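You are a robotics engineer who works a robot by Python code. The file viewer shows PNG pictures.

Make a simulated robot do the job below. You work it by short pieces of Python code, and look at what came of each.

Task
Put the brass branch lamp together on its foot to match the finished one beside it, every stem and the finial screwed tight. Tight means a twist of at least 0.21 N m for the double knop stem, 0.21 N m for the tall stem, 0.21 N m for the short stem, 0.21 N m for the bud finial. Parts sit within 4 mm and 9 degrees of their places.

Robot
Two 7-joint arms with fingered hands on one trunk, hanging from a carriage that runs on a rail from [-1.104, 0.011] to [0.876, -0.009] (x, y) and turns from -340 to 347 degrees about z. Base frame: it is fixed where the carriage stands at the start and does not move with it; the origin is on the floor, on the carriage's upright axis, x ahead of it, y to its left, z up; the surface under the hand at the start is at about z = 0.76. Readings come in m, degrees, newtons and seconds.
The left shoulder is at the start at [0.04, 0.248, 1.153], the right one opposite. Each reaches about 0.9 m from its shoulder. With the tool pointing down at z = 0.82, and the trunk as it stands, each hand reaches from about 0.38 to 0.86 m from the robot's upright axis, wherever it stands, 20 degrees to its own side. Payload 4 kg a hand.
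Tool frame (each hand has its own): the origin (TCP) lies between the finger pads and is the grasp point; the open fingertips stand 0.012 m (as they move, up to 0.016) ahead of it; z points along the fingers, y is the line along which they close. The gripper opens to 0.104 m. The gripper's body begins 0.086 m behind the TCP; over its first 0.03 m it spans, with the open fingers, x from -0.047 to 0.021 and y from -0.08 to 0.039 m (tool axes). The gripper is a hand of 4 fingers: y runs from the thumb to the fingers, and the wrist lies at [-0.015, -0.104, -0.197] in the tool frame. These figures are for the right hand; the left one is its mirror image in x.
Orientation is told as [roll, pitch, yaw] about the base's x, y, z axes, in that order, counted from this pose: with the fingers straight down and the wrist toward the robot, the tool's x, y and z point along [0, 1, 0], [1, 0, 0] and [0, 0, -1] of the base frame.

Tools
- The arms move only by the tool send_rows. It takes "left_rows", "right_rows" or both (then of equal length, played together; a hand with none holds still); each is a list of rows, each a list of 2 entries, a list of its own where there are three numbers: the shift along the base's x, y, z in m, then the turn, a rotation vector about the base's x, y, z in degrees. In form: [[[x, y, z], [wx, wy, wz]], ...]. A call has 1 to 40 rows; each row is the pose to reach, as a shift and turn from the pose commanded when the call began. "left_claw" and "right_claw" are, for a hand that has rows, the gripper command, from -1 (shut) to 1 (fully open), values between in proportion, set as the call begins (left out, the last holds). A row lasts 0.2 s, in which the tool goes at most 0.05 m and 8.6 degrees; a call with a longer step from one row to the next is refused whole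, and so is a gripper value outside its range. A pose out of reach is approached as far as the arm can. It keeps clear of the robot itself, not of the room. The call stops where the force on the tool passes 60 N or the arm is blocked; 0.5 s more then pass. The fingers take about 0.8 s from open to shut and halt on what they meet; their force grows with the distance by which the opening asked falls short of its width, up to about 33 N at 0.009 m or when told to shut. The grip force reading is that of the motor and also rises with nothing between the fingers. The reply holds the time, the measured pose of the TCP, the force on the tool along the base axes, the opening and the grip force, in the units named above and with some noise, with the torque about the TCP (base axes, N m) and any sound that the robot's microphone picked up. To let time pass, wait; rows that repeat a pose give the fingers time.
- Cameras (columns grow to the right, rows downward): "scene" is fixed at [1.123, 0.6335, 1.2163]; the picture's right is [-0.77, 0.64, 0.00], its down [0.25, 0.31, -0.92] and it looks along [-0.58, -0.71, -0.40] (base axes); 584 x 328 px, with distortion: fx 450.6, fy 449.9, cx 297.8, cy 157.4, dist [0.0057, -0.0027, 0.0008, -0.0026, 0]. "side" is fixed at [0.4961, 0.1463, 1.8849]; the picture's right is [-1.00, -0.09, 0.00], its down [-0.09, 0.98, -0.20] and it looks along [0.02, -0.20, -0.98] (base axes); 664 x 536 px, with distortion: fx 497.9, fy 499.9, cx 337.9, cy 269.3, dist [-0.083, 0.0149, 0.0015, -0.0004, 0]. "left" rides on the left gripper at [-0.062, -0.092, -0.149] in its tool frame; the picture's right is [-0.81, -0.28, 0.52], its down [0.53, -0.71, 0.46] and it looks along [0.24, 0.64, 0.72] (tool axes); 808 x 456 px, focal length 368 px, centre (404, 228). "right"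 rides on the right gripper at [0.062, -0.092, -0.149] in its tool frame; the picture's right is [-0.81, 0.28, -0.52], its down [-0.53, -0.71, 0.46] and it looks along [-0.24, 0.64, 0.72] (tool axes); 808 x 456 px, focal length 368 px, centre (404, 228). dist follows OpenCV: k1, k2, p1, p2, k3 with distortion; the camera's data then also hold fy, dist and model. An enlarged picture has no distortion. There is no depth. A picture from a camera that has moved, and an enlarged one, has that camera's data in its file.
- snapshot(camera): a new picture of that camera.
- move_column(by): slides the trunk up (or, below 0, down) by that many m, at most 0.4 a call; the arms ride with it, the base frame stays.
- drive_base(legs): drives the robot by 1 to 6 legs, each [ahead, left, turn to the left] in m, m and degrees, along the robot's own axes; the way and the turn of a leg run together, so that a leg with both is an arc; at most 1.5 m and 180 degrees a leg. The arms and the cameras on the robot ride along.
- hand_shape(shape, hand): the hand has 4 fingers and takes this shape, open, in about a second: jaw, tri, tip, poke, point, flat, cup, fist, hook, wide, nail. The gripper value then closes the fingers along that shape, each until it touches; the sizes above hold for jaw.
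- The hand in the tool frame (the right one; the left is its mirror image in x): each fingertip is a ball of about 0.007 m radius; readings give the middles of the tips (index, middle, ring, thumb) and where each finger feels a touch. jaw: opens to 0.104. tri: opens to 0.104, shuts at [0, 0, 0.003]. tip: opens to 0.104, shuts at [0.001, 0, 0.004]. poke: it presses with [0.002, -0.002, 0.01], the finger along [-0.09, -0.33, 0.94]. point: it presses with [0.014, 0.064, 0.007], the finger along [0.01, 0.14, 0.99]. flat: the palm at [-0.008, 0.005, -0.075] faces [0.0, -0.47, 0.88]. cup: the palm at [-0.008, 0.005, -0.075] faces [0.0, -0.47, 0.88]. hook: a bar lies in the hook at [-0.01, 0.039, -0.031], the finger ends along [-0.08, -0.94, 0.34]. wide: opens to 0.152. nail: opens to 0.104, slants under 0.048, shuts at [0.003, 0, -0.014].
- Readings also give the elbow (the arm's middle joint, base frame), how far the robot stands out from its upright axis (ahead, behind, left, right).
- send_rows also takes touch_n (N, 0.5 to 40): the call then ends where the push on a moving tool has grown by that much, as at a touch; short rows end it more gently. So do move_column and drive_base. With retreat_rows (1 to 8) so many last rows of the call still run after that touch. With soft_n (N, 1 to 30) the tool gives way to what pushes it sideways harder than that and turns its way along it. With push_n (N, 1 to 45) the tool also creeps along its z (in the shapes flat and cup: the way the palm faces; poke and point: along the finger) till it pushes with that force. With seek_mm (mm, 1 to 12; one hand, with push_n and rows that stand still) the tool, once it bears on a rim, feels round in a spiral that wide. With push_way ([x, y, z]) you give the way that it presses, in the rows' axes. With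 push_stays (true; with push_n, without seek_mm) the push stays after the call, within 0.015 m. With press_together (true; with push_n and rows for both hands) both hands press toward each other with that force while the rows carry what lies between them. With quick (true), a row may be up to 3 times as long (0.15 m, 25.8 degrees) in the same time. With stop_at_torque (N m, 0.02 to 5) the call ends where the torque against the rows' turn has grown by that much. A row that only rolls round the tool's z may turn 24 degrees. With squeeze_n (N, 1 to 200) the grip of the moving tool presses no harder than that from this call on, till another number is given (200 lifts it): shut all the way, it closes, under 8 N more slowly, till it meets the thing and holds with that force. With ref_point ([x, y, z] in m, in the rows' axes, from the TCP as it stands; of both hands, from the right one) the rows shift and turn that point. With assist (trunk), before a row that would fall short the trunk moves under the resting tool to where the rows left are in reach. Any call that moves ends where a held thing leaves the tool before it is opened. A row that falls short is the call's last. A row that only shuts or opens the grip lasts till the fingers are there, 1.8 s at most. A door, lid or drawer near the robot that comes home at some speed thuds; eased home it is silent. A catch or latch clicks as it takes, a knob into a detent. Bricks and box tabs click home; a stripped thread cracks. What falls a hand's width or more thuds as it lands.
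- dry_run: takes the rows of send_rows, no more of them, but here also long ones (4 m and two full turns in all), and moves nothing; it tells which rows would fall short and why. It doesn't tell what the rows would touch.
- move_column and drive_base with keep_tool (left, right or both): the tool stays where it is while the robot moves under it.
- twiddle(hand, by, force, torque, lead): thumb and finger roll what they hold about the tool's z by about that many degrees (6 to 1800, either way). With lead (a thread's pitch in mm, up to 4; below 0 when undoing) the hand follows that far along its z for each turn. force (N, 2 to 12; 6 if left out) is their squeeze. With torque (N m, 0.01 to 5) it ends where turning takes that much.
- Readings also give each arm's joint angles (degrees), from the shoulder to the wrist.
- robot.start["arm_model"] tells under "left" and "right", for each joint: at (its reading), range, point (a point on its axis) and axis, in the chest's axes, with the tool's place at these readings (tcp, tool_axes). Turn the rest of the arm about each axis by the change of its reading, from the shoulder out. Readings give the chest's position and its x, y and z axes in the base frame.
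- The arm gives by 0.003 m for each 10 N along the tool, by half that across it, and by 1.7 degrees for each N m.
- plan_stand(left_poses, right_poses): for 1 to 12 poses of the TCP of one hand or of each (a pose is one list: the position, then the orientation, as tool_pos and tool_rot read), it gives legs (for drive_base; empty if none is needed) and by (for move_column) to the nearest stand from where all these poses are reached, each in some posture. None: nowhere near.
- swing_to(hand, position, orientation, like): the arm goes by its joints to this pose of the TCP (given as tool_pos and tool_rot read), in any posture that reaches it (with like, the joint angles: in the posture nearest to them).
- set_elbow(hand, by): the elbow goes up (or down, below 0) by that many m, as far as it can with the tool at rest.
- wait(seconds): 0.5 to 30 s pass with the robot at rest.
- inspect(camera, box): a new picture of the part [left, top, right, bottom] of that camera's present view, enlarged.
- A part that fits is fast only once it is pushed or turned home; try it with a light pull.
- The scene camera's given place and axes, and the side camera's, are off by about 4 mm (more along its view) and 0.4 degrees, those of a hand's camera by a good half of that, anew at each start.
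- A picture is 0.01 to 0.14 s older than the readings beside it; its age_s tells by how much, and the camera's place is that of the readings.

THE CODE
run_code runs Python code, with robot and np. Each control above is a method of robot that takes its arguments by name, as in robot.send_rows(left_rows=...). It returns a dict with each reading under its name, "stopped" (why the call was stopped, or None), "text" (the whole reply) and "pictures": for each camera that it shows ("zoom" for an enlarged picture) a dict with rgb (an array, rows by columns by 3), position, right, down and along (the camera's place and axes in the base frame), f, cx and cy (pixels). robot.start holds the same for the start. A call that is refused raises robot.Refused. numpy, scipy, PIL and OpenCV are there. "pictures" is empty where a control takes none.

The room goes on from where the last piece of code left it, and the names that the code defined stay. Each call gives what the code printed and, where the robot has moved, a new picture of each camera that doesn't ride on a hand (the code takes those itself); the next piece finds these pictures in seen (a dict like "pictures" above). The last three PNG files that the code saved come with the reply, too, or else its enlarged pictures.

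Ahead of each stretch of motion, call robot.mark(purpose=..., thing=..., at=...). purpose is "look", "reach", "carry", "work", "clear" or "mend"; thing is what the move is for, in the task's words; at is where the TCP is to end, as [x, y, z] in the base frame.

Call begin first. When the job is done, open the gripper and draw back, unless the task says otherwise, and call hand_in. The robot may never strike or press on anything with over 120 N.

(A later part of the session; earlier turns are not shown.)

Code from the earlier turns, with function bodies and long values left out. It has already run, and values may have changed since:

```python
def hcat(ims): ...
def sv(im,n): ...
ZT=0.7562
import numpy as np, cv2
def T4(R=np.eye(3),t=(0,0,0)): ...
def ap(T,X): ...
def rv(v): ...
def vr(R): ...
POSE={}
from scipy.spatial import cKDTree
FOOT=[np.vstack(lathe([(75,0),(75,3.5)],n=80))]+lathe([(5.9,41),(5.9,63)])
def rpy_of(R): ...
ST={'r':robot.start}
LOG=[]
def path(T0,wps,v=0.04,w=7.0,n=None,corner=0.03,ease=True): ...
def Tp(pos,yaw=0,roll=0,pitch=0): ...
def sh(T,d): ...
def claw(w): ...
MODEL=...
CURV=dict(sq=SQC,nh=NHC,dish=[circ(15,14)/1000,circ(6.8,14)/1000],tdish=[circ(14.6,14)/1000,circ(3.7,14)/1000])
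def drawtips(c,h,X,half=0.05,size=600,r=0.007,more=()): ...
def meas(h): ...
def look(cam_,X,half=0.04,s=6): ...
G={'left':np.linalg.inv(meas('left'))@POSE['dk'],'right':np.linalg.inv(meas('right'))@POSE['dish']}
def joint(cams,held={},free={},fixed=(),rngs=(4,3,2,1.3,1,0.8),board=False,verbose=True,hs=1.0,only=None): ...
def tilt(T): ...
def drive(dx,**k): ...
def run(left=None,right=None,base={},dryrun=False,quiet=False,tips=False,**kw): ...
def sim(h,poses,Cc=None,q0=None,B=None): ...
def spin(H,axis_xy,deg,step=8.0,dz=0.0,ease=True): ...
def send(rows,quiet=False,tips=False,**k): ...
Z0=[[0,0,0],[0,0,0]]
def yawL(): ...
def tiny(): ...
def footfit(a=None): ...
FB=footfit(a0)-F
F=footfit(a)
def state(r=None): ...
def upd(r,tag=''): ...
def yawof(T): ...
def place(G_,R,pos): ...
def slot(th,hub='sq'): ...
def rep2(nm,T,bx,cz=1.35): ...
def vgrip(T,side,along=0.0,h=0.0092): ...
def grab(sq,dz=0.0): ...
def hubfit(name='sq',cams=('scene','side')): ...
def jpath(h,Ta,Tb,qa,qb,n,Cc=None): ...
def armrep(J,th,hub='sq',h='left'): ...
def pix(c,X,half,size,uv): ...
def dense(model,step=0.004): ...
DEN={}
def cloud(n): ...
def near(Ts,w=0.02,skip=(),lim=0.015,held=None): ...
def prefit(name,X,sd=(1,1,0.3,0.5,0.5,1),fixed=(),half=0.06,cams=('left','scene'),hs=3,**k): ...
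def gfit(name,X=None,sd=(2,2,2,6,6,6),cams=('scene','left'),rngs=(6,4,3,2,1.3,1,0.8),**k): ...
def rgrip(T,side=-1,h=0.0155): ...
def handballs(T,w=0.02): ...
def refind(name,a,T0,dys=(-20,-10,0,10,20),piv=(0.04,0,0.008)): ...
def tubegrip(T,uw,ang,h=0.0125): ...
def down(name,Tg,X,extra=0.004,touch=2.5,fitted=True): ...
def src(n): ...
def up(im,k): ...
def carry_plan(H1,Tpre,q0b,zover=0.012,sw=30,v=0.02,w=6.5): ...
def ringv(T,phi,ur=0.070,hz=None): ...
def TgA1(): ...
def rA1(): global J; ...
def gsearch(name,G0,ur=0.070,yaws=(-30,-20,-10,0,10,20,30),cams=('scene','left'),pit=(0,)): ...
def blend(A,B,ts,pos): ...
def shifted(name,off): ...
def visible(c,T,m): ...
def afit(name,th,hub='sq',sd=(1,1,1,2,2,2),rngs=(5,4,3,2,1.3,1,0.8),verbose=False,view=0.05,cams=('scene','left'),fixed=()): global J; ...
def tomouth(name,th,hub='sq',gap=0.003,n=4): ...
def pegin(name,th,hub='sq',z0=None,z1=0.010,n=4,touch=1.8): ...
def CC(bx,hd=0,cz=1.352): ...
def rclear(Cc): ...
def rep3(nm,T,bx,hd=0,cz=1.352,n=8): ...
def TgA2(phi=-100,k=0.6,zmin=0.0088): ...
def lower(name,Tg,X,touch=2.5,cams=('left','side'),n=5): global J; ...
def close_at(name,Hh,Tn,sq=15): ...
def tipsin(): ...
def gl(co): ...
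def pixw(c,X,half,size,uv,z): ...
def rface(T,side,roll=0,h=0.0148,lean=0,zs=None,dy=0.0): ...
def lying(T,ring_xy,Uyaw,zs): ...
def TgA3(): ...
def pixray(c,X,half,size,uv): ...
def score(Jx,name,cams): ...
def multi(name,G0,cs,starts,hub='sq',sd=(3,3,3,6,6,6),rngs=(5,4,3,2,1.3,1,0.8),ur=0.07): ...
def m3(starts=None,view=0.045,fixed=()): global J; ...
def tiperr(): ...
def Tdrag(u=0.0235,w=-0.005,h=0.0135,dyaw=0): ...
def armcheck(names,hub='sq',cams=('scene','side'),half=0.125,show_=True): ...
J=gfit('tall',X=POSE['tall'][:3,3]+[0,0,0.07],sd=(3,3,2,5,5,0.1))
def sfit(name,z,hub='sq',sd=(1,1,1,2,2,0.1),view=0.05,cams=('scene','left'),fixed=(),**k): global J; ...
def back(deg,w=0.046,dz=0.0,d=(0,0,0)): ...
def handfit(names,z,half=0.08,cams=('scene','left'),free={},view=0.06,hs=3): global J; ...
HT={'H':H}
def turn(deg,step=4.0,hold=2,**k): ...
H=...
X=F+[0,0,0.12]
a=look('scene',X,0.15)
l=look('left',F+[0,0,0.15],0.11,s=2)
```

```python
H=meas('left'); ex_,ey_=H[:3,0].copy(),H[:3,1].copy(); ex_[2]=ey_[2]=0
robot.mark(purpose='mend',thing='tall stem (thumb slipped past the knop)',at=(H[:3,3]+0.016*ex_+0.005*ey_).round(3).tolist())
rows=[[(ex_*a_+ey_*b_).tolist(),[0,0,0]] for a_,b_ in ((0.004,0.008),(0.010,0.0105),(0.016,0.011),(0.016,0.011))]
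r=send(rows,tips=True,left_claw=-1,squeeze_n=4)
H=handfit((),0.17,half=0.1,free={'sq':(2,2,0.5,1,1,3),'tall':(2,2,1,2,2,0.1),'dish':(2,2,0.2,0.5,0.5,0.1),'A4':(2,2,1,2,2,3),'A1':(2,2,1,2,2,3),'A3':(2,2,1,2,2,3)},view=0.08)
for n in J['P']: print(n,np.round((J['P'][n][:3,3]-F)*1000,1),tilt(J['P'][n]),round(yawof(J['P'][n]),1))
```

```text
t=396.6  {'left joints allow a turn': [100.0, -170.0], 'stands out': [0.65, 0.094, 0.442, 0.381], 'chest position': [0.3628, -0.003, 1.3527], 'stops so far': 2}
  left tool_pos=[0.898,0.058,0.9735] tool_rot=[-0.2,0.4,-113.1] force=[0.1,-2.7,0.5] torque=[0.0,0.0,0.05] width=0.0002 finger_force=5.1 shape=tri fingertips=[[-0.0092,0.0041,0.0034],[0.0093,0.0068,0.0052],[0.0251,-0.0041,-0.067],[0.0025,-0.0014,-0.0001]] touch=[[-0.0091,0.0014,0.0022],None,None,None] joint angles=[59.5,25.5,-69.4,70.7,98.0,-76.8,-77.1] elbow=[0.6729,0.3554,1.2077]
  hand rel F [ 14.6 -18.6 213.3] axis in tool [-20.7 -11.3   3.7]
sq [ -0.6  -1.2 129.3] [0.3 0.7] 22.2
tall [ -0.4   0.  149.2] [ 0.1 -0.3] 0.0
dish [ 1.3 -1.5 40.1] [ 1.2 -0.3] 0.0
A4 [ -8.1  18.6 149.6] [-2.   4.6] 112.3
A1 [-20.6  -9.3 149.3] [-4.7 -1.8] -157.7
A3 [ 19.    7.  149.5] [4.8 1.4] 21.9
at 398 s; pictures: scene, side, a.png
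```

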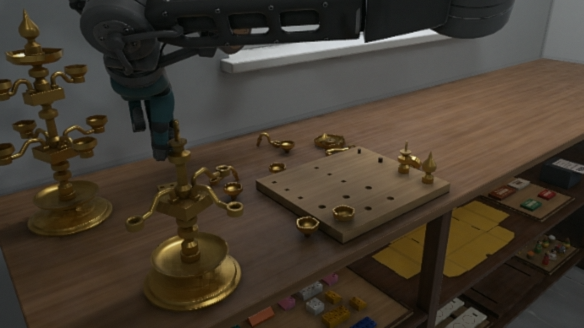

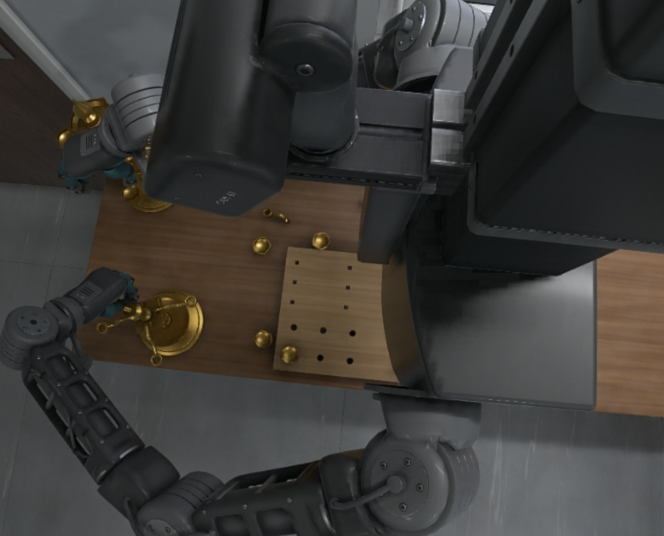

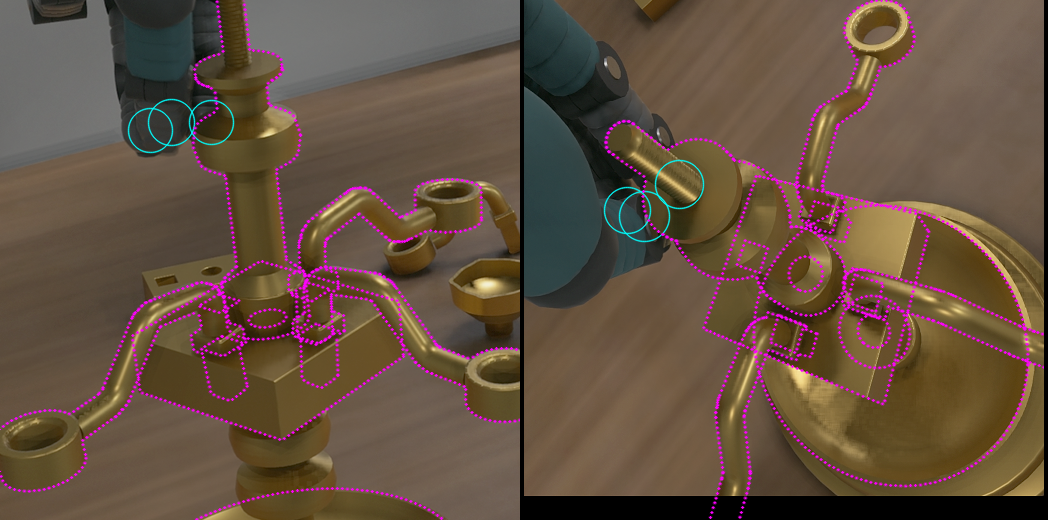

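```python
for t,r_ in LOG:
    if 95<r_['clock']<150 and r_['left_tool_pos'][0]>0.85 and r_['left_tool_pos'][2]<0.92:
        print('%.1f'%r_['clock'],np.round(np.array(r_['left_tool_pos'])*1000-[887,78,0],1).tolist(),'yaw',r_['left_tool_rot'][2],'F',r_.get('left_mean force',r_['left_force']),'T',r_['left_torque'][2],'g',r_['left_finger_force'],np.round(np.array(r_['left_fingertips'])[[0,1,3],:2]*1000).tolist(),'S' if r_['stopped'] else '')
```

```text
98.8 [-2.4, -14.3, 874.8] yaw -174.3 F [-2.5, -1.4, 1.0] T 0.03 g 29.9 [[-11.0, 15.0], [8.0, 16.0], [-1.0, -20.0]] 
102.9 [-0.5, -15.6, 875.6] yaw 5.7 F [0.0, -0.3, -0.5] T -0.03 g 0.1 [[-8.0, 30.0], [9.0, 30.0], [-0.0, -31.0]] 
106.6 [-1.5, -13.9, 874.5] yaw -50.6 F [-0.5, 1.1, 1.1] T 0.16 g 30.7 [[-13.0, 14.0], [8.0, 17.0], [-3.0, -19.0]] S
113.1 [-7.4, -15.1, 872.8] yaw -90.3 F [-9.8, 1.1, 2.1] T 0.24 g 30.0 [[-7.0, 10.0], [8.0, 18.0], [-2.0, -18.0]] 
115.4 [-8.2, -16.6, 873.5] yaw -90.0 F [-1.66, 0.82, 0.43] T 0.03 g 0.1 [[-8.0, 29.0], [10.0, 29.0], [0.0, -32.0]] 
116.2 [10.1, -14.8, 874.6] yaw -90.5 F [0.1, 0.2, -0.1] T 0.0 g 0.0 [[-8.0, 29.0], [10.0, 29.0], [0.0, -32.0]] 
117.9 [10.2, -15.2, 874.7] yaw -90.5 F [0.09, -0.15, 0.29] T 0.0 g 23.2 [[-8.0, 23.0], [9.0, 11.0], [-1.0, -22.0]] 
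118.8 [11.6, -9.8, 873.4] yaw -94.2 F [4.4, 5.1, -0.3] T 0.19 g 33.1 [[-9.0, 22.0], [11.0, -6.0], [0.0, -13.0]] 
119.6 [11.6, -10.0, 875.2] yaw -98.2 F [3.7, 4.9, -0.2] T 0.21 g 33.1 [[-7.0, 23.0], [10.0, -9.0], [-1.0, -13.0]] 
120.3 [11.9, -10.5, 875.2] yaw -101.9 F [4.3, 4.1, 1.5] T 0.29 g 32.8 [[-7.0, 23.0], [9.0, -10.0], [-2.0, -12.0]] 
121.1 [12.9, -12.0, 874.6] yaw -105.9 F [6.5, 3.7, -0.8] T 0.31 g 32.2 [[-5.0, 24.0], [10.0, -12.0], [-0.0, -13.0]] 
136.6 [-4.7, -2.2, 909.1] yaw -70.4 F [-0.3, 0.0, -2.9] T 0.03 g 24.1 [[-9.0, 33.0], [8.0, 33.0], [-1.0, -34.0]] S
137.8 [-3.9, -2.1, 908.4] yaw -70.4 F [-0.18, 0.12, -0.82] T -0.02 g 0.1 [[-10.0, 44.0], [8.0, 45.0], [-0.0, -46.0]]
at 398 s; pictures: none, as the robot has not moved
```

```python
H=J['H']['left']; POSE['sq']=J['P']['sq']
for n in ('A1','A3','A4'): POSE[n]=J['P'][n]
Tn=Tp(F+[0,0,0.1494+0.0645],-100); Tn=sh(Tn,0.002*Tn[:3,0]+0.0005*Tn[:3,1])
H1=sh(H,0.004*H[:3,0]+0.001*H[:3,1]); H2=sh(H,0.003*H[:3,0]-0.008*H[:3,1])
r=run(left=[H1,H1,H1,H2]+path(H2,[Tn],n=4),base={'left':H},left_claw=claw(0.044),touch_n=6,tips=True)
H=handfit(('tall','A1','A3','A4'),0.19,free={'sq':(1,1,0.3,0.3,0.3,2)}); print(footfit()-F)
```

```text
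left rows 8 err mm [ 1.2 -1.2  0.8] deg [ 0.1  0.1 -0.2]
t=401.1  {'left joints allow a turn': [120.0, -210.0], 'stands out': [0.615, 0.094, 0.483, 0.38], 'chest position': [0.3628, -0.0026, 1.3527], 'stops so far': 2}
  left tool_pos=[0.8891,0.0756,0.9747] tool_rot=[-0.1,0.1,-100.2] force=[-1.1,0.3,0.1] torque=[0.01,0.0,0.02] width=0.0442 finger_force=0.1 shape=tri fingertips=[[-0.0091,0.0291,0.0046],[0.0082,0.0293,0.0037],[0.025,-0.0074,-0.0545],[0.0003,-0.0302,0.0031]] joint angles=[55.8,33.3,-67.6,81.4,94.6,-68.8,-63.7] elbow=[0.6466,0.3987,1.2002]
  hand rel F [  4.3  -0.7 213.9] axis in tool [-4.3  0.1  3.5]
[0.     0.0003 0.    ]
at 401 s; pictures: scene, side, a.png
```

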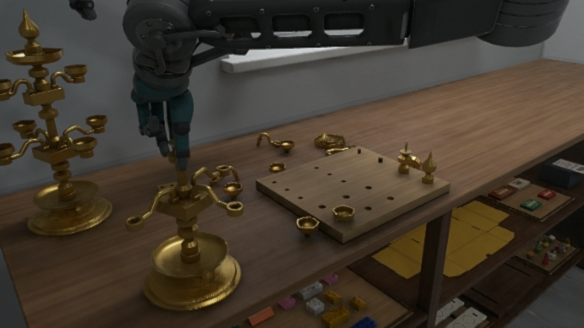

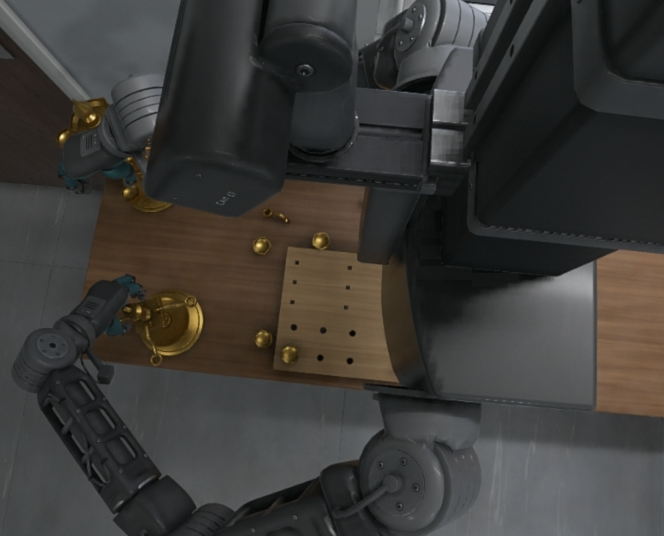

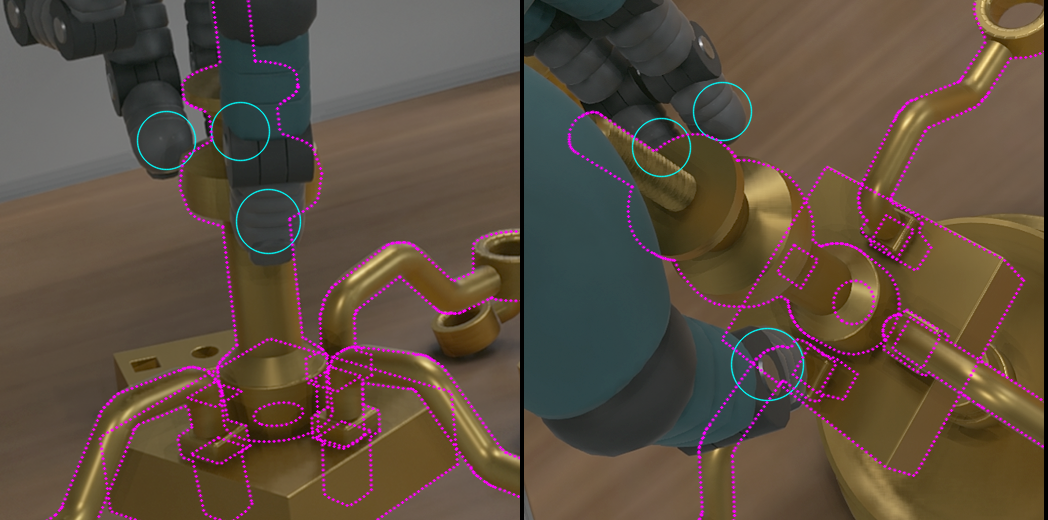

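```python
def tightloop(H,target=0.27,sq=26,off=-0.0012,step=7.0,nmax=7,fmax=6.5,gain=0.00012,wopen=0.044,close=True):
    Tn=Tp([F[0],F[1],H[2,3]],rpy_of(H[:3,:3])[2]); Tn=sh(Tn,-off*Tn[:3,0]+0.0005*Tn[:3,1])
    if close: r=run(left=[Tn]*4,base={'left':H},quiet=True,left_claw=-1,squeeze_n=sq); state(); H=Tn
    tot=np.zeros(3); best=0
    for i in range(nmax):
        Fv=np.array(ST['r'].get('left_mean force',ST['r']['left_force'])); Fv[2]=0
        d=Fv*gain*(np.linalg.norm(Fv)>1.5)
        if np.linalg.norm(tot+d)>0.0035: d*=0
        tot+=d; T=sh(spin(H,F[:2]+(tot-d)[:2],-step,step=400,ease=False)[-1],d)
        r=run(left=[T],base={'left':H},quiet=True); H=T; Tz,c=state(); best=max(best,Tz)
        if Tz>=target or np.linalg.norm(r['left_force'][:2])>fmax or not(-0.0062<c[0]<0.0055) or r['stopped']: break
    HT['H']=H; th=ST['r']['left_fingertips'][3]
    if th[1]<-0.011 and ST['r']['left_fingertips'][1][1]>0.004: r=send([Z0,Z0],quiet=True,left_claw=claw(wopen)); print('  opened',r['left_force'])
    return best
robot.mark(purpose='work',thing='tall stem (tighten it)',at=H[:3,3].round(3).tolist())
b=tightloop(H); print(b)
H=handfit(('tall',),0.17,free={'sq':(1,1,0.3,0.3,0.3,6)}); print(yawof(J['P']['sq']),footfit()-F)
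```

```text
t=402.4 yaw -100.2 F [-0.09 -0.33  0.35] T [0.02, -0.05, -0.02] Taxis -0.02 grip 25.9 ctr [-1.  -1.2 20.6] tips [[-8.5, 18.0], [7.4, 17.6], [-0.4, -21.7]] pos [ -1.7  -1.7 212.3]  []
  t=403.1 yaw -106.8 F [ 3.2 -1.1 -0.4] T [0.04, -0.02, 0.05] Taxis 0.05 grip 26.1 ctr [-1.7 -0.3 19.6] tips [[-8.5, 18.0], [9.4, 15.8], [-1.6, -19.9]] pos [ -1.3  -1.3 212.2]  []
  t=403.8 yaw -113.8 F [3.7 0.1 0.8] T [0.0, 0.0, 0.15] Taxis 0.15 grip 26.4 ctr [-2.  -0.1 19.5] tips [[-7.7, 18.5], [10.2, 15.1], [-3.6, -19.5]] pos [ -0.2  -1.5 214. ]  []
  t=404.6 yaw -120.9 F [ 1.9 -1.5  0.2] T [-0.03, -0.01, 0.19] Taxis 0.19 grip 25.5 ctr [-2.  -0.2 19.5] tips [[-7.7, 18.5], [10.2, 15.1], [-2.9, -19.7]] pos [ -0.4  -1.4 214. ]  []
  t=405.2 yaw -127.7 F [ 0.4 -0.6 -0.3] T [-0.01, -0.01, 0.23] Taxis 0.23 grip 25.5 ctr [-2.  -0.2 19.5] tips [[-7.7, 18.5], [10.2, 15.1], [-2.9, -19.7]] pos [ -0.6  -1.5 214. ]  []
  t=406.4 yaw -134.5 F [-0.2 -0.3  0.2] T [-0.06, 0.04, 0.36] Taxis 0.36 grip 25.7 ctr [-2.  -0.5 19.9] tips [[-7.7, 18.5], [10.2, 15.1], [-2.1, -20.4]] pos [ -0.   -1.  213.6]  []
  opened [-0.6, 0.0, 0.1]
0.3593127501435661
  hand rel F [  1.2  -1.3 211.9] axis in tool [-1.8 -0.1  3.5]
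19.700275472153592 [0.     0.0003 0.    ]
at 409 s; pictures: scene, side, a.png
```

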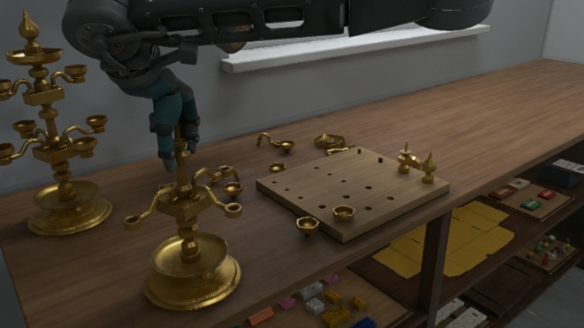

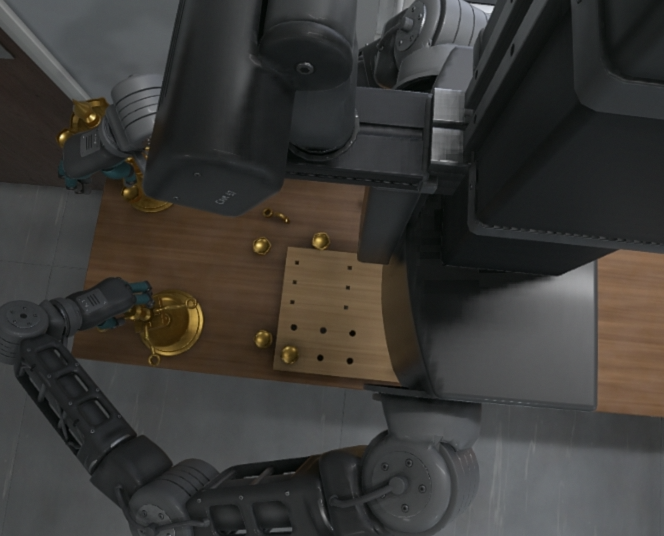

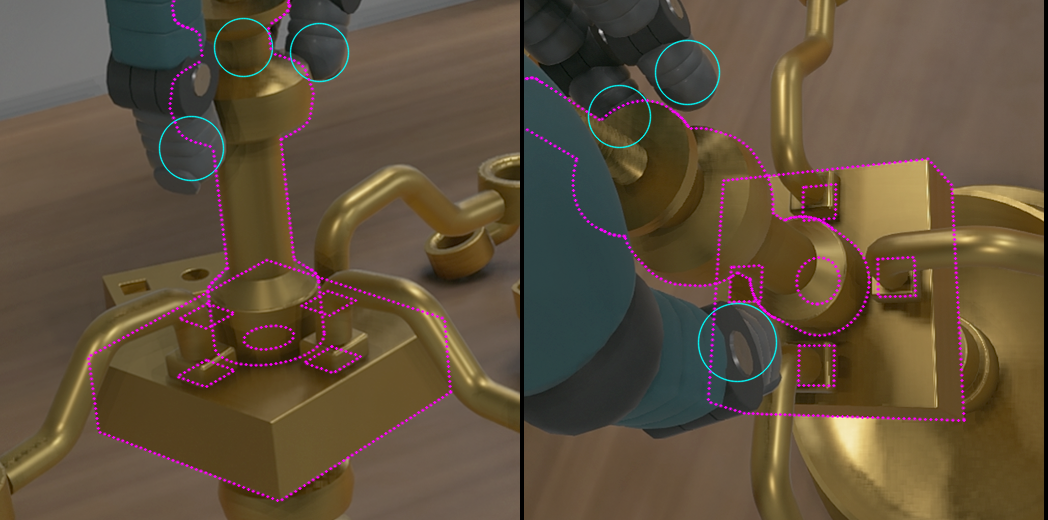

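```python
HT['Hopen']=H.copy(); POSE['sq']=J['P']['sq']
for n,th in (('A1',200),('A3',20),('A4',110)): POSE[n]=slot(th)@T4(rv([0,4.5,0]),[0.0008,0,0])
A2P=POSE['A2'].copy()
def Tbar(T,w=-0.005,h=0.0132):
    c=ap(T,[0,0,w]); y=-T[:3,0]; return Tp([c[0],c[1],ZT+h],np.degrees(np.arctan2(y[1],y[0])))
Tb=Tbar(A2P); Gb=np.linalg.inv(Tb)@A2P; print(np.round(Tb[:3,3],4),rpy_of(Tb[:3,:3])); near([Tb,sh(Tb,[0,0,0.02])],w=0.022,lim=0.02)
wpts=[Tp([0.404,-0.166,Tb[2,3]],-32),Tp([0.416,-0.188,Tb[2,3]],-58),Tp([0.413,-0.203,Tb[2,3]],-85),Tp([0.409,-0.206,Tb[2,3]],-108)]
ps=path(Tb,wpts,v=0.008,w=5.5,corner=0.008); print(len(ps)); near(ps,w=0.004,skip=('A2',),held=('A2',Gb),lim=0.02); near(ps,w=0.004,skip=('A2',),lim=0.02)
Tend=ps[-1]@Gb; POSE['A2']=Tend; print('ring',np.round(ap(Tend,[0.07,0,0.0073]),4)); near([ps[-1],sh(ps[-1],[0,0,0.02])],w=0.022,lim=0.02)
Tr=rface(Tend,-1); print(rpy_of(Tr[:3,:3])); near([Tr,sh(Tr,[0,0,0.02])],w=0.026,lim=0.02); POSE['A2']=A2P
for bx in (0.08,0.14): rep3('bar',Tb,bx,n=4); rep3('barend',ps[-1],bx,n=4); rep3('ring',Tr,bx,n=4)
```

```text
[ 0.3887 -0.1499  0.7694] [  0.       0.     -23.0882]
  near {'A2': (np.float64(4.7), 'index', 0), 'board': (np.float64(17.6), 'thumb', 0)}
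21
  near {'c3': (np.float64(-1.3), 'middle', 12), 'tdish': (np.float64(6.9), 'held', 1), 'board': (np.float64(7.5), 'held', 10)}
  near {'c3': (np.float64(-1.3), 'middle', 12), 'tdish': (np.float64(18.3), 'index', 20), 'board': (np.float64(19.8), 'ring', 0)}
ring [ 0.4191 -0.1357  0.7657]
  near {'A2': (np.float64(4.7), 'index', 0), 'c3': (np.float64(6.0), 'ring', 0), 'tdish': (np.float64(17.8), 'index', 0)}
[  0.       0.     -18.8082]
  near {'A2': (np.float64(6.0), 'thumb', 0), 'board': (np.float64(5.2), 'thumb', 0)}
bar bx 0.08 hd 0 cz 1.352 right {'sill': (0.062, 'elbow')}
      [ 27.   5. -93.  83.  -9. -66.  76.] sw 40 elb [0.27 0.24 1.06] {}
barend bx 0.08 hd 0 cz 1.352 right {'sill': (0.062, 'elbow')}
      [  33.   -7.  -76.   56. -116.   50.  121.] sw 40 elb [0.3  0.18 1.09] {}
      [ 33.  -7. -76.  56.  64. -50. -59.] sw 40 elb [0.3  0.18 1.09] {}
ring bx 0.08 hd 0 cz 1.352 right {'sill': (0.062, 'elbow')}
      [ 27.   5. -88.  82.  -9. -66.  75.] sw 39 elb [0.27 0.25 1.06] {}
bar bx 0.14 hd 0 cz 1.352 right {'sill': (0.062, 'elbow')}
      [  27.    5. -101.   88.  -11.  -71.   83.] sw 39 elb [0.32 0.24 1.06] {}
barend bx 0.14 hd 0 cz 1.352 right {'sill': (0.062, 'elbow')}
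      [  30.   -2.  -82.   68. -122.   48.  132.] sw 40 elb [0.34 0.21 1.07] {}
      [ 30.  -2. -82.  68.  58. -48. -48.] sw 40 elb [0.34 0.21 1.07] {}
ring bx 0.14 hd 0 cz 1.352 right {'sill': (0.062, 'elbow')}
      [ 23.   7. -92.  88. -14. -71.  79.] sw 34 elb [0.3  0.25 1.05] {}
      [ 13.   6. -82.  88. -21. -68.  70.] sw 20 elb [0.26 0.25 1.04] {}
at 409 s; pictures: none, as the robot has not moved
```

```python
trees={n:cKDTree(cloud(n)) for n in ('c3','tdish','board')}
Yp=DEN['A2'][::6]
def clr(T,w=0.004):
    X,R_,nm=handballs(T,w); Y=ap(T@Gb,Yp); X=np.vstack([X,Y]); R_=np.r_[R_,np.zeros(len(Y))]
    return min((t.query(X)[0]-R_).min() for t in trees.values())
wp2=[]; prev=Tb[:2,3].copy()
for yw in (-35,-50,-65,-80,-95,-108):
    b=max(((min(clr(Tp([x,y,Tb[2,3]],yw)),0.011)-0.05*np.hypot(x-prev[0],y-prev[1]),x,y) for x in np.arange(0.388,0.425,0.003) for y in np.arange(-0.225,-0.148,0.003)))
    prev=np.array(b[1:]); T=Tp([b[1],b[2],Tb[2,3]],yw); wp2.append(T); print(yw,np.round(prev,3),round(clr(T)*1000,1))
```

```text
-35 [ 0.406 -0.162] 11.2
-50 [ 0.412 -0.18 ] 9.6
-65 [ 0.406 -0.189] 6.8
-80 [ 0.403 -0.198] 7.1
-95 [ 0.4   -0.204] 6.9
-108 [ 0.403 -0.207] 9.9
at 409 s; pictures: none, as the robot has not moved
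```

```python
H=HT['Hopen']; DX=0.12-0.363
Ta=T4(Tb[:3,:3],[Tb[0,3]-DX,Tb[1,3],0.87])
H1=sh(H,[0,0,0.078])
wp=[H1]+blend(H,Ta,[0.3,0.75],[[0.81,0.03,1.055],[0.70,-0.09,0.975]])+[Ta]
p=path(H,wp,v=0.04,w=8.2,corner=0.012); print(len(p)); near(p,w=0.044,lim=0.03); Q=sim('left',p)
near([sh(Ta,[DX*t,0,0]) for t in np.linspace(0,1.04,14)],w=0.044,lim=0.05)
if run(left=p,base={'left':H},dryrun=True):
    robot.mark(purpose='reach',thing='last long arm (its peg, to slide it free)',at=Tb[:3,3].round(3).tolist())
    r=run(left=p,base={'left':H}); r=drive(DX)
    H=meas('left'); Tpre=sh(Tb,[0,0,0.03]); r=run(left=path(H,[Tpre],v=0.025),base={'left':H},left_claw=claw(0.021))
    J=prefit('A2',ap(POSE['A2'],[0.03,0,0.005]),cams=('left','scene','side'),half=0.065); print(np.round(J['H']['left'][:3,3]-Tbar(POSE['A2'])[:3,3],4))
```

```text
20
  near {'tall': (np.float64(8.6), 'thumb', 0)}
  sim left [ 24.   8. -89. 104. -10. -82.  69.] e 0.000 sw 32 min j2 8 elb [0.54 0.26 1.06] {}
  near {}
20 rows: every row is in reach
   left rows 20 err mm [-1.3  0.5  0.9] deg [-0.   0.4  0.2]
t=413.1  {'left joints allow a turn': [210.0, -40.0], 'stands out': [0.591, 0.094, 0.322, 0.38], 'chest position': [0.3612, -0.0029, 1.353], 'stops so far': 2}
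  left tool_pos=[0.6294,-0.1499,0.8747] tool_rot=[-0.2,0.4,-22.9] force=[-0.1,0.6,-0.2] torque=[-0.03,0.01,0.04] width=0.0438 finger_force=0.1 joint angles=[25.0,7.7,-88.9,104.8,-8.8,-83.6,69.4] elbow=[0.5439,0.2597,1.0574]
t=415.2  {'stands out': [0.591, 0.094, 0.322, 0.381], 'chest position': [0.1178, -0.0014, 1.353], 'stops so far': 2}
  left tool_pos=[0.3855,-0.1481,0.8753] tool_rot=[-0.2,0.4,-22.9] force=[-0.5,-0.6,-0.1] torque=[-0.03,-0.04,-0.01] width=0.0438 finger_force=0.0 joint angles=[25.1,7.7,-88.9,104.9,-8.8,-83.5,69.4] elbow=[0.2998,0.2576,1.0577]
  right tool_pos=[0.6455,-0.1037,1.147] tool_rot=[-1.4,-8.7,11.5] force=[0.3,0.6,0.0] torque=[-0.03,0.04,0.03] width=0.051 finger_force=0.1 joint angles=[27.6,13.6,-26.3,123.0,10.2,-97.4,21.9] elbow=[0.3284,-0.313,1.081]
   left rows 6 err mm [-1.4  0.1 -0.2] deg [-0.2  0.2  0.1]
t=416.9  {'left joints allow a turn': [80.0, -40.0], 'stands out': [0.591, 0.094, 0.32, 0.381], 'chest position': [0.1176, -0.0013, 1.353], 'stops so far': 2}
  left tool_pos=[0.3863,-0.1503,0.803] tool_rot=[-0.3,0.1,-23.0] force=[-0.4,0.2,0.2] torque=[-0.01,-0.02,0.0] width=0.0215 finger_force=0.1 joint angles=[22.8,6.7,-91.3,93.0,-12.6,-73.1,73.8] elbow=[0.2848,0.2536,1.0502]
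   left/A2 349/375 0.18 | scene/A2 241/309 0.32 | side/A2 5/400 0.18
    h left [-2.  -2.3 -2.3 -0.   0.   0. ] sd [0.6 0.5 0.8 0.1 0.1 0.1]
    p A2 [-1.9 -1.5  0.7 -0.3  0.5 -0.1] sd [0.4 0.4 0.2 0.3 0.3 0.2]
[-0.0016 -0.0007  0.0275]
at 417 s; pictures: scene, side, a.png
```

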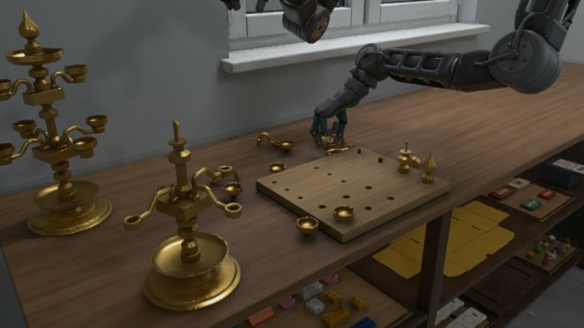

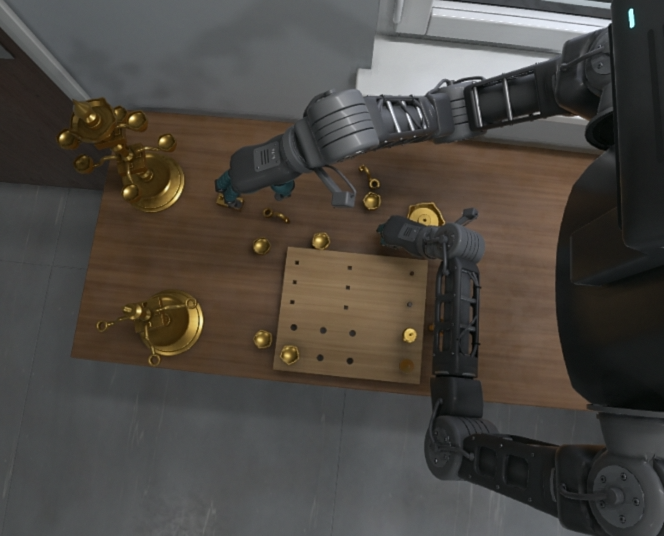

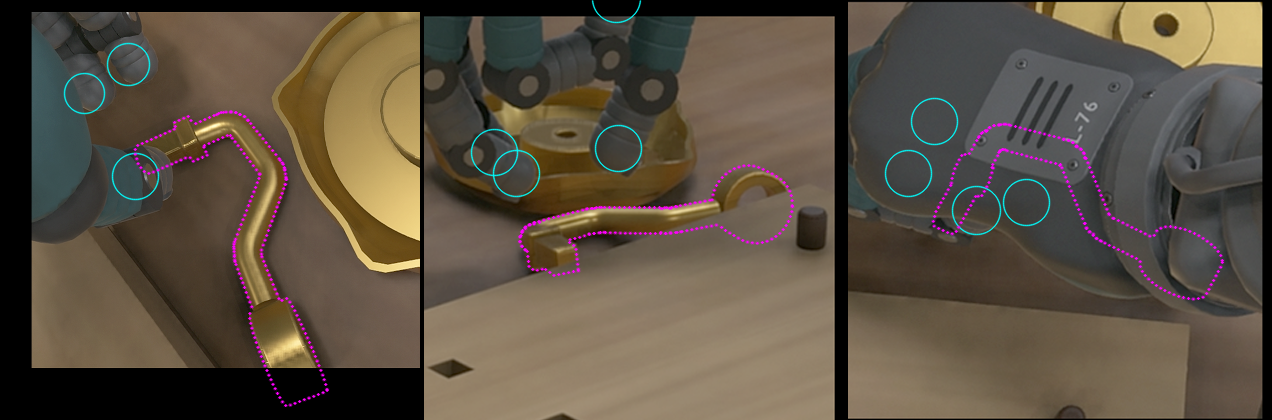

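```python
POSE['A2']=A2P.copy(); X=ap(A2P,[0.03,0,0.005])
cs={'left':look('left',X,0.09,s=3)}; J=joint(cs,fixed=('A2','tdish'),hs=3,rngs=(7,5,3,2,1.3,1))
H=J['H']['left']; r=run(left=path(H,[sh(Tb,[0,0,0.018]),Tb],n=6,corner=0.004),base={'left':H},touch_n=2.5,tips=True)
cs={'left':look('left',X,0.09,s=3)}; J=joint(cs,fixed=('A2','tdish'),hs=3,rngs=(7,5,3,2,1.3,1)); Hh=J['H']['left']
print(np.round((Hh-Tb)[:3,3]*1000,1),np.round(ap(np.linalg.inv(A2P)@Hh,np.array(r['left_fingertips'])[[0,1,3]])*1000,1).tolist())
sv(drawtips(J['C']['left'],'left',X,0.06,size=700,more=[(MODEL[n],POSE[n],CURV.get(n,())) for n in ('A2','tdish')]),'a.png')
```

```text
left/A2 348/376 0.23 | left/tdish 334/371 0.26
    h left [-0.3 -0.7 -2.4 -0.2  0.1  0.3] sd [0.2 0.1 0.3 0.1 0.1 0.1]
   left rows 6 err mm [1.1 1.6 1.2] deg [ 0.3 -0.5 -0.4]
t=418.6  {'left joints allow a turn': [70.0, -40.0], 'stands out': [0.591, 0.094, 0.318, 0.381], 'chest position': [0.1175, -0.0013, 1.353], 'stops so far': 2}
  left tool_pos=[0.3888,-0.1488,0.7744] tool_rot=[0.5,-0.3,-23.5] force=[-0.8,-0.5,0.0] torque=[0.0,-0.02,-0.01] width=0.0216 finger_force=0.0 shape=tri fingertips=[[-0.0094,0.0172,0.0041],[0.009,0.0166,0.0041],[0.0256,-0.0072,-0.055],[0.0003,-0.019,0.0032]] joint angles=[22.0,6.0,-91.8,88.0,-14.2,-69.2,74.7] elbow=[0.2826,0.2485,1.0514]
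   left/A2 361/369 0.23 | left/tdish 332/367 0.29
    h left [ 0.2  0.3 -1.3 -0.3  0.1  0.3] sd [0.1 0.1 0.3 0.1 0.1 0.1]
[ 1.2  1.9 -0.1] [[-17.3, -5.4, 1.3], [-16.7, -2.2, -16.8], [18.8, -1.6, -7.9]]
at 419 s; pictures: scene, side, a.png
```

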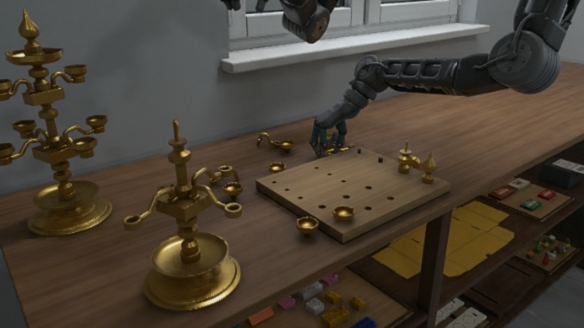

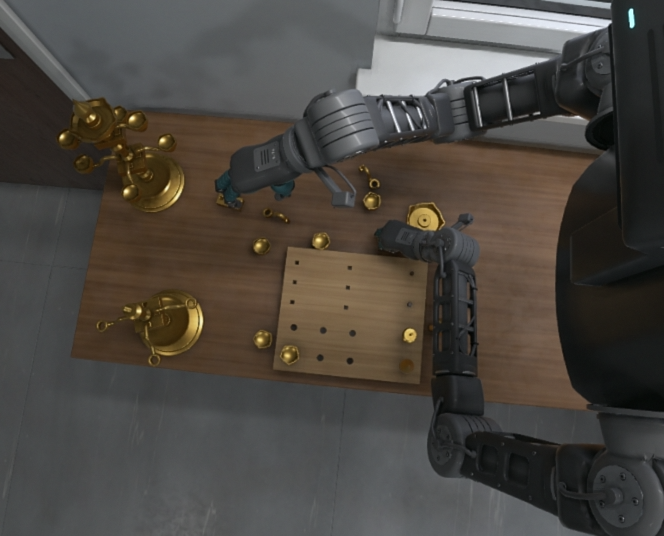

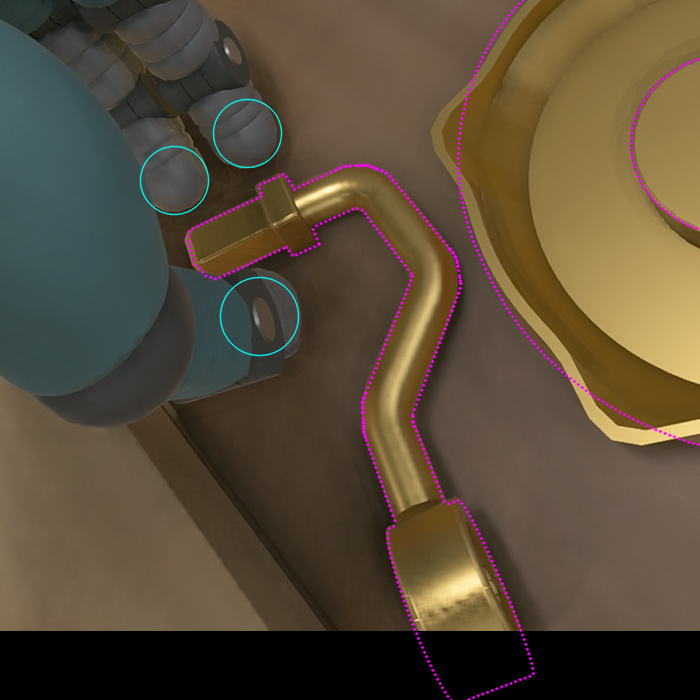

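```python
Tn=Tbar(A2P,w=-0.0048,h=0.0131); r=close_at('A2',Hh,Tn,sq=6)
J=gfit('A2',X=X,sd=(2,2,2,5,5,5),cams=('left',),fixed=('tdish',),half=0.09); tipsin()
H=J['H']['left']; Gb2=G['left']; print(np.round(vr(Gb2[:3,:3]@Gb[:3,:3].T),1),np.round((Gb2-Gb)[:3,3]*1000,1))
```

```text
close 5.9 0.0064 [0.54, -0.08, 0.09] [-0.01, -0.03, 0.0]
   left/left 304/352 0.15 | left/tdish 271/365 0.30
    h left [-0.6  1.3  6.4 -0.   0.  -0. ] sd [0.2 0.2 0.5 0.1 0.1 0.1]
    g left [ 2.6 -0.4 -0.6  0.7  0.2 -0.3] sd [0.5 1.  0.1 0.8 0.3 0.9]
   A2 rel F [-505.4 -230.    13.6] tilt [-112.6 -100.7]
   in-hand change: deg [ 0.3 -0.7  0. ] tips [[-8.8, 9.1, 4.1], [9.0, 7.1, 4.2], [-0.4, -13.7, 3.1]] touch [[-8.7, 2.6, 4.1], [8.3, 0.9, 4.0], None, [-0.4, -7.5, 3.1]] 5.9
   tips in part [[-11.4, -5.0, 3.8], [-9.4, -1.8, -13.7], [11.4, -2.7, -4.3]] part yaw 156.4
[ 0.3 -0.7  0. ] [ 0.8 -2.5 -0.5]
at 420 s; pictures: scene, side, a.png
```

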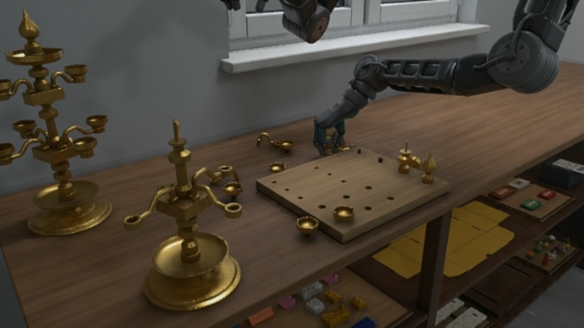

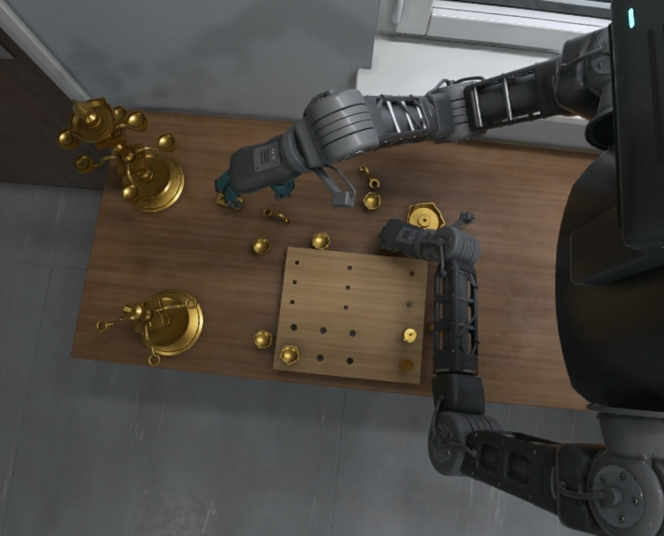

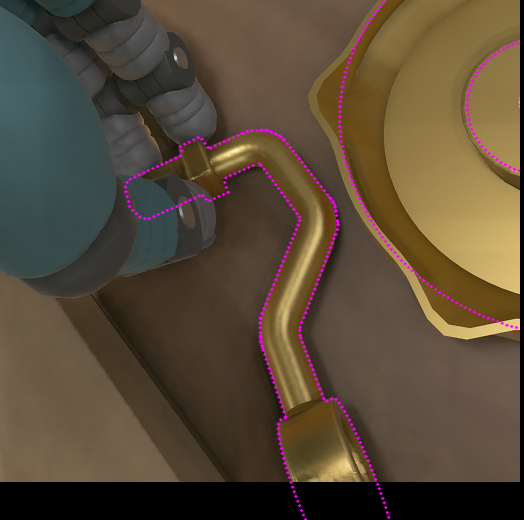

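```python
wps=[T.copy() for T in wp2]
for T in wps: T[2,3]=Tn[2,3]+0.0002
wps[1][:2,3]=[0.409,-0.179]
ps=path(Tn,wps,v=0.007,w=5.5,corner=0.006); print(len(ps),min(clr(T) for T in ps))
robot.mark(purpose='mend',thing='last long arm (slide it free and turn it)',at=wps[-1][:3,3].round(3).tolist())
r=run(left=ps,base={'left':Tn},touch_n=5,tips=True)
POSE['A2']=ps[-1]@Gb2 if not r['stopped'] else meas('left')@Gb2
POSE['A2'][2,3]=A2P[2,3]
J=prefit('A2',ap(POSE['A2'],[0.035,0,0.005]),sd=(4,4,0.5,2,2,8),cams=('left','scene','side'),half=0.07,board=True); print(yawof(POSE['A2']),np.round(ap(POSE['A2'],[0.07,0,0.0073]),4))
```

```text
21 0.006575863927924398
   left rows 21 err mm [-1.3 -1.4  3.6] deg [ 0.   0.  -0.4]
t=424.5  {'left joints allow a turn': [40.0, -90.0], 'stands out': [0.591, 0.094, 0.308, 0.38], 'chest position': [0.1175, -0.0012, 1.3529], 'stops so far': 2}
  left tool_pos=[0.4007,-0.2089,0.7769] tool_rot=[0.0,0.0,-108.4] force=[0.3,-1.0,0.3] torque=[-0.01,-0.02,0.01] width=0.0064 finger_force=6.3 shape=tri fingertips=[[-0.0092,0.0081,0.0036],[0.0077,0.0073,0.004],[0.0249,-0.0052,-0.0662],[-0.0002,-0.0122,0.0019]] touch=[[-0.0091,0.0025,0.0041],[0.0078,0.0012,0.003],None,[-0.001,-0.0078,0.0031]] joint angles=[49.0,-3.9,-106.1,66.7,79.4,-33.7,-40.7] elbow=[0.3947,0.193,1.1346]
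   left/A2 308/356 0.21 | scene/A2 194/274 0.28 | scene/0 70/71 0.20 | side/A2 63/398 0.33
    h left [ 1.  -1.6 -1.5  0.   0.   0.1] sd [0.2 0.5 0.8 0.1 0.1 0.1]
    p A2 [-0.1 -3.1  2.6 -1.  -0.4 -1.2] sd [0.2 0.3 0.2 0.3 0.4 0.2]
70.76937020756043 [ 0.416  -0.1379  0.7677]
at 424 s; pictures: scene, side, a.png
```

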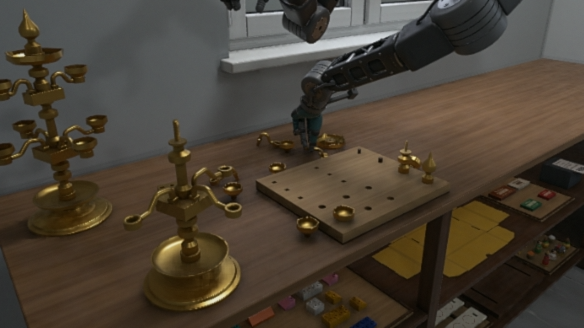

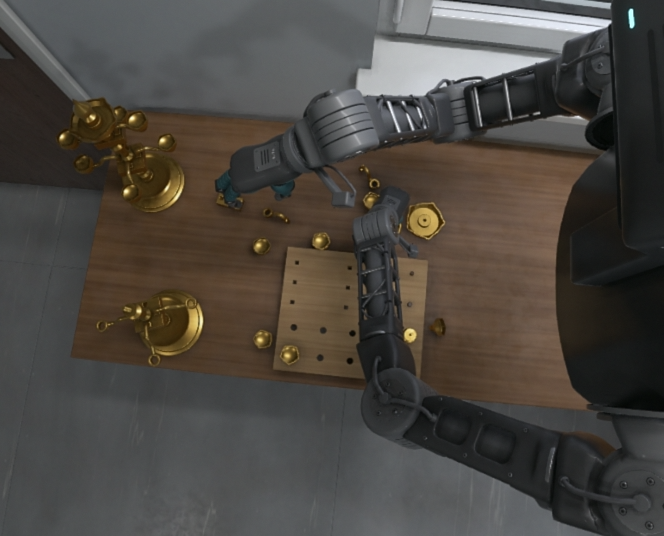

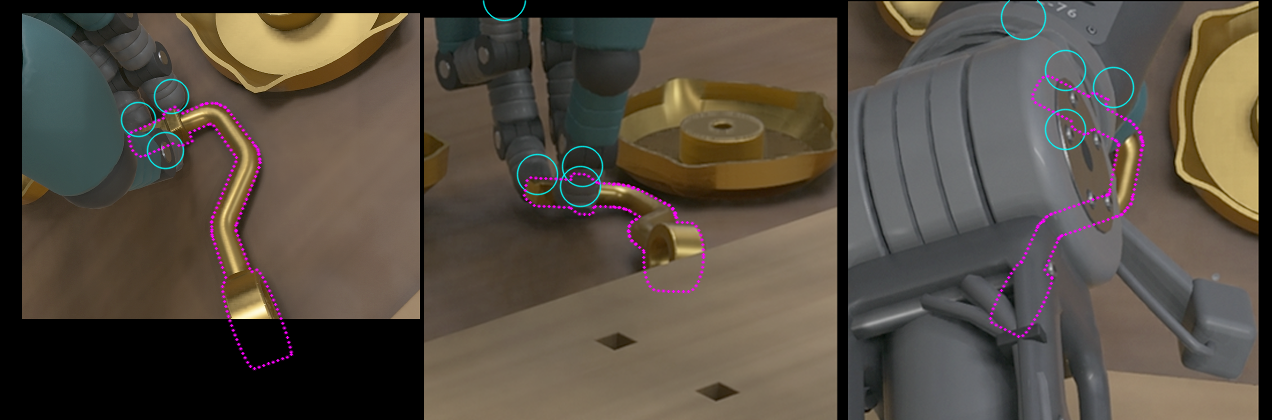

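```python
H=J['H']['left']; POSE['A2'][2,3]-=0.001
Tg=rface(POSE['A2'],-1,h=0.0148); Tpre=sh(Tg,[0,0,0.03]); H1=sh(H,[0,0,0.036])
p=[H]+path(H,[H1]+blend(H,Tpre,[0.5],[(H1[:3,3]+Tpre[:3,3])/2+[0,0,0.008]])+[Tpre],v=0.02,w=8.2,corner=0.01); print(len(p)); near(p+[Tg],w=0.025,lim=0.02)
robot.mark(purpose='reach',thing='last long arm (its ring)',at=Tg[:3,3].round(3).tolist())
r=run(left=p,base={'left':H},left_claw=claw(0.025))
J=prefit('A2',ap(POSE['A2'],[0.045,0,0.008]),sd=(2,2,0.7,2,2,3),cams=('left','scene','side'),half=0.07,board=True); print(np.round(POSE['A2'],4),np.round(J['H']['left'][:3,3]-rface(POSE['A2'],-1)[:3,3],4))
```

```text
18
  near {'A2': (np.float64(5.6), 'thumb', 18), 'c3': (np.float64(11.6), 'ring', 0), 'tdish': (np.float64(13.0), 'index', 0), 'board': (np.float64(6.9), 'thumb', 18)}
   left rows 18 err mm [-2.2  2.2 -0.8] deg [0.2 0.2 0.1]
t=429.1  {'left joints allow a turn': [180.0, -40.0], 'stands out': [0.591, 0.094, 0.321, 0.38], 'chest position': [0.1175, -0.0012, 1.3526], 'stops so far': 2}
  left tool_pos=[0.4128,-0.1362,0.804] tool_rot=[0.1,0.3,-19.9] force=[-0.2,0.6,-0.4] torque=[-0.02,-0.02,-0.02] width=0.0275 finger_force=0.1 joint angles=[18.0,7.4,-82.8,92.8,-15.0,-72.2,68.2] elbow=[0.2631,0.2581,1.0442]
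   left/A2 365/384 0.19 | scene/A2 189/271 0.33 | scene/0 71/72 0.22 | side/A2 117/400 0.19
    h left [ 1.5 -0.3 -1.6 -0.  -0.   0. ] sd [0.3 0.2 0.6 0.1 0.1 0.1]
    p A2 [ 0.9  1.4  0.2  0.2 -1.2  0.2] sd [0.1 0.1 0.2 0.2 0.5 0.2]
[[ 0.3233  0.2113 -0.9224  0.4007]
 [ 0.943   0.0095  0.3327 -0.2049]
 [ 0.0791 -0.9774 -0.1962  0.7633]
 [ 0.      0.      0.      1.    ]] [-0.0012  0.0005  0.0276]
at 429 s; pictures: scene, side, a.png
```

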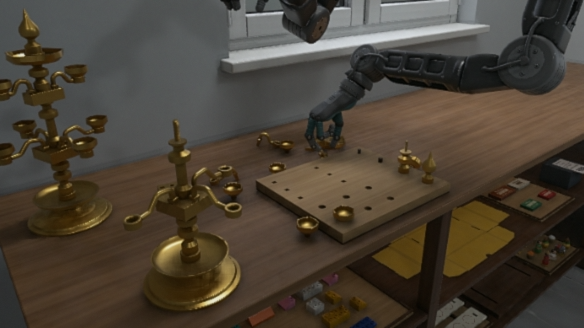

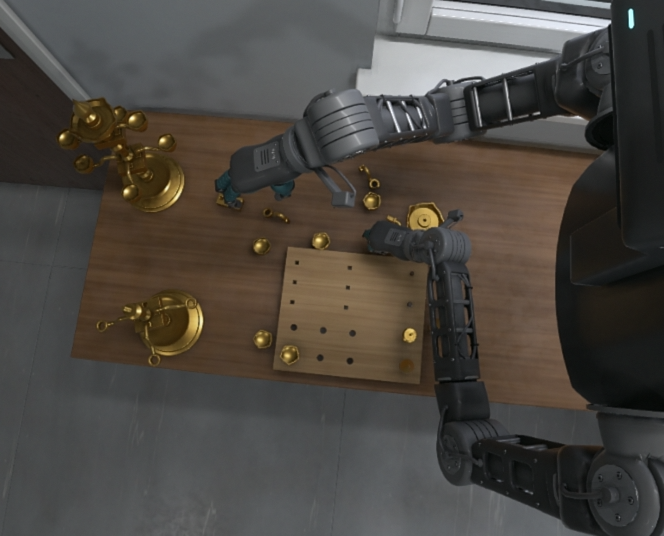

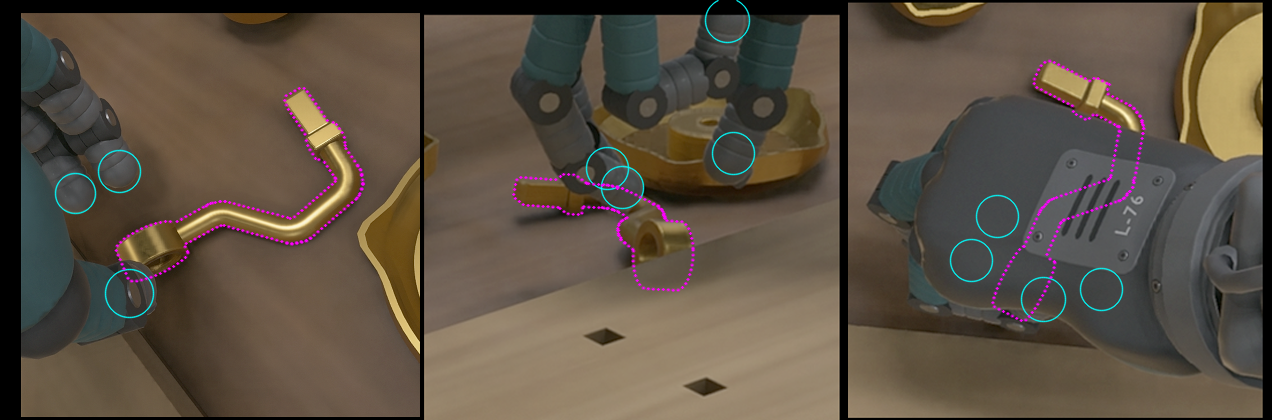

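```python
Tg=rface(POSE['A2'],-1,h=0.0148); near([Tg],w=0.0275,lim=0.02); Hh=lower('A2',Tg,ap(POSE['A2'],[0.045,0,0.008]),cams=('left','side'),n=5)
```

```text
near {'A2': (np.float64(6.9), 'thumb', 0), 'board': (np.float64(5.2), 'thumb', 0)}
  lower: False [-0.1, 0.5, -1.3] None err [1.1 0.3 2.9] tips in part [[61.1, 0.6, -12.4], [78.4, 2.1, -14.0], [71.1, -9.4, 26.8]]
at 431 s; pictures: scene, side, a.png
```

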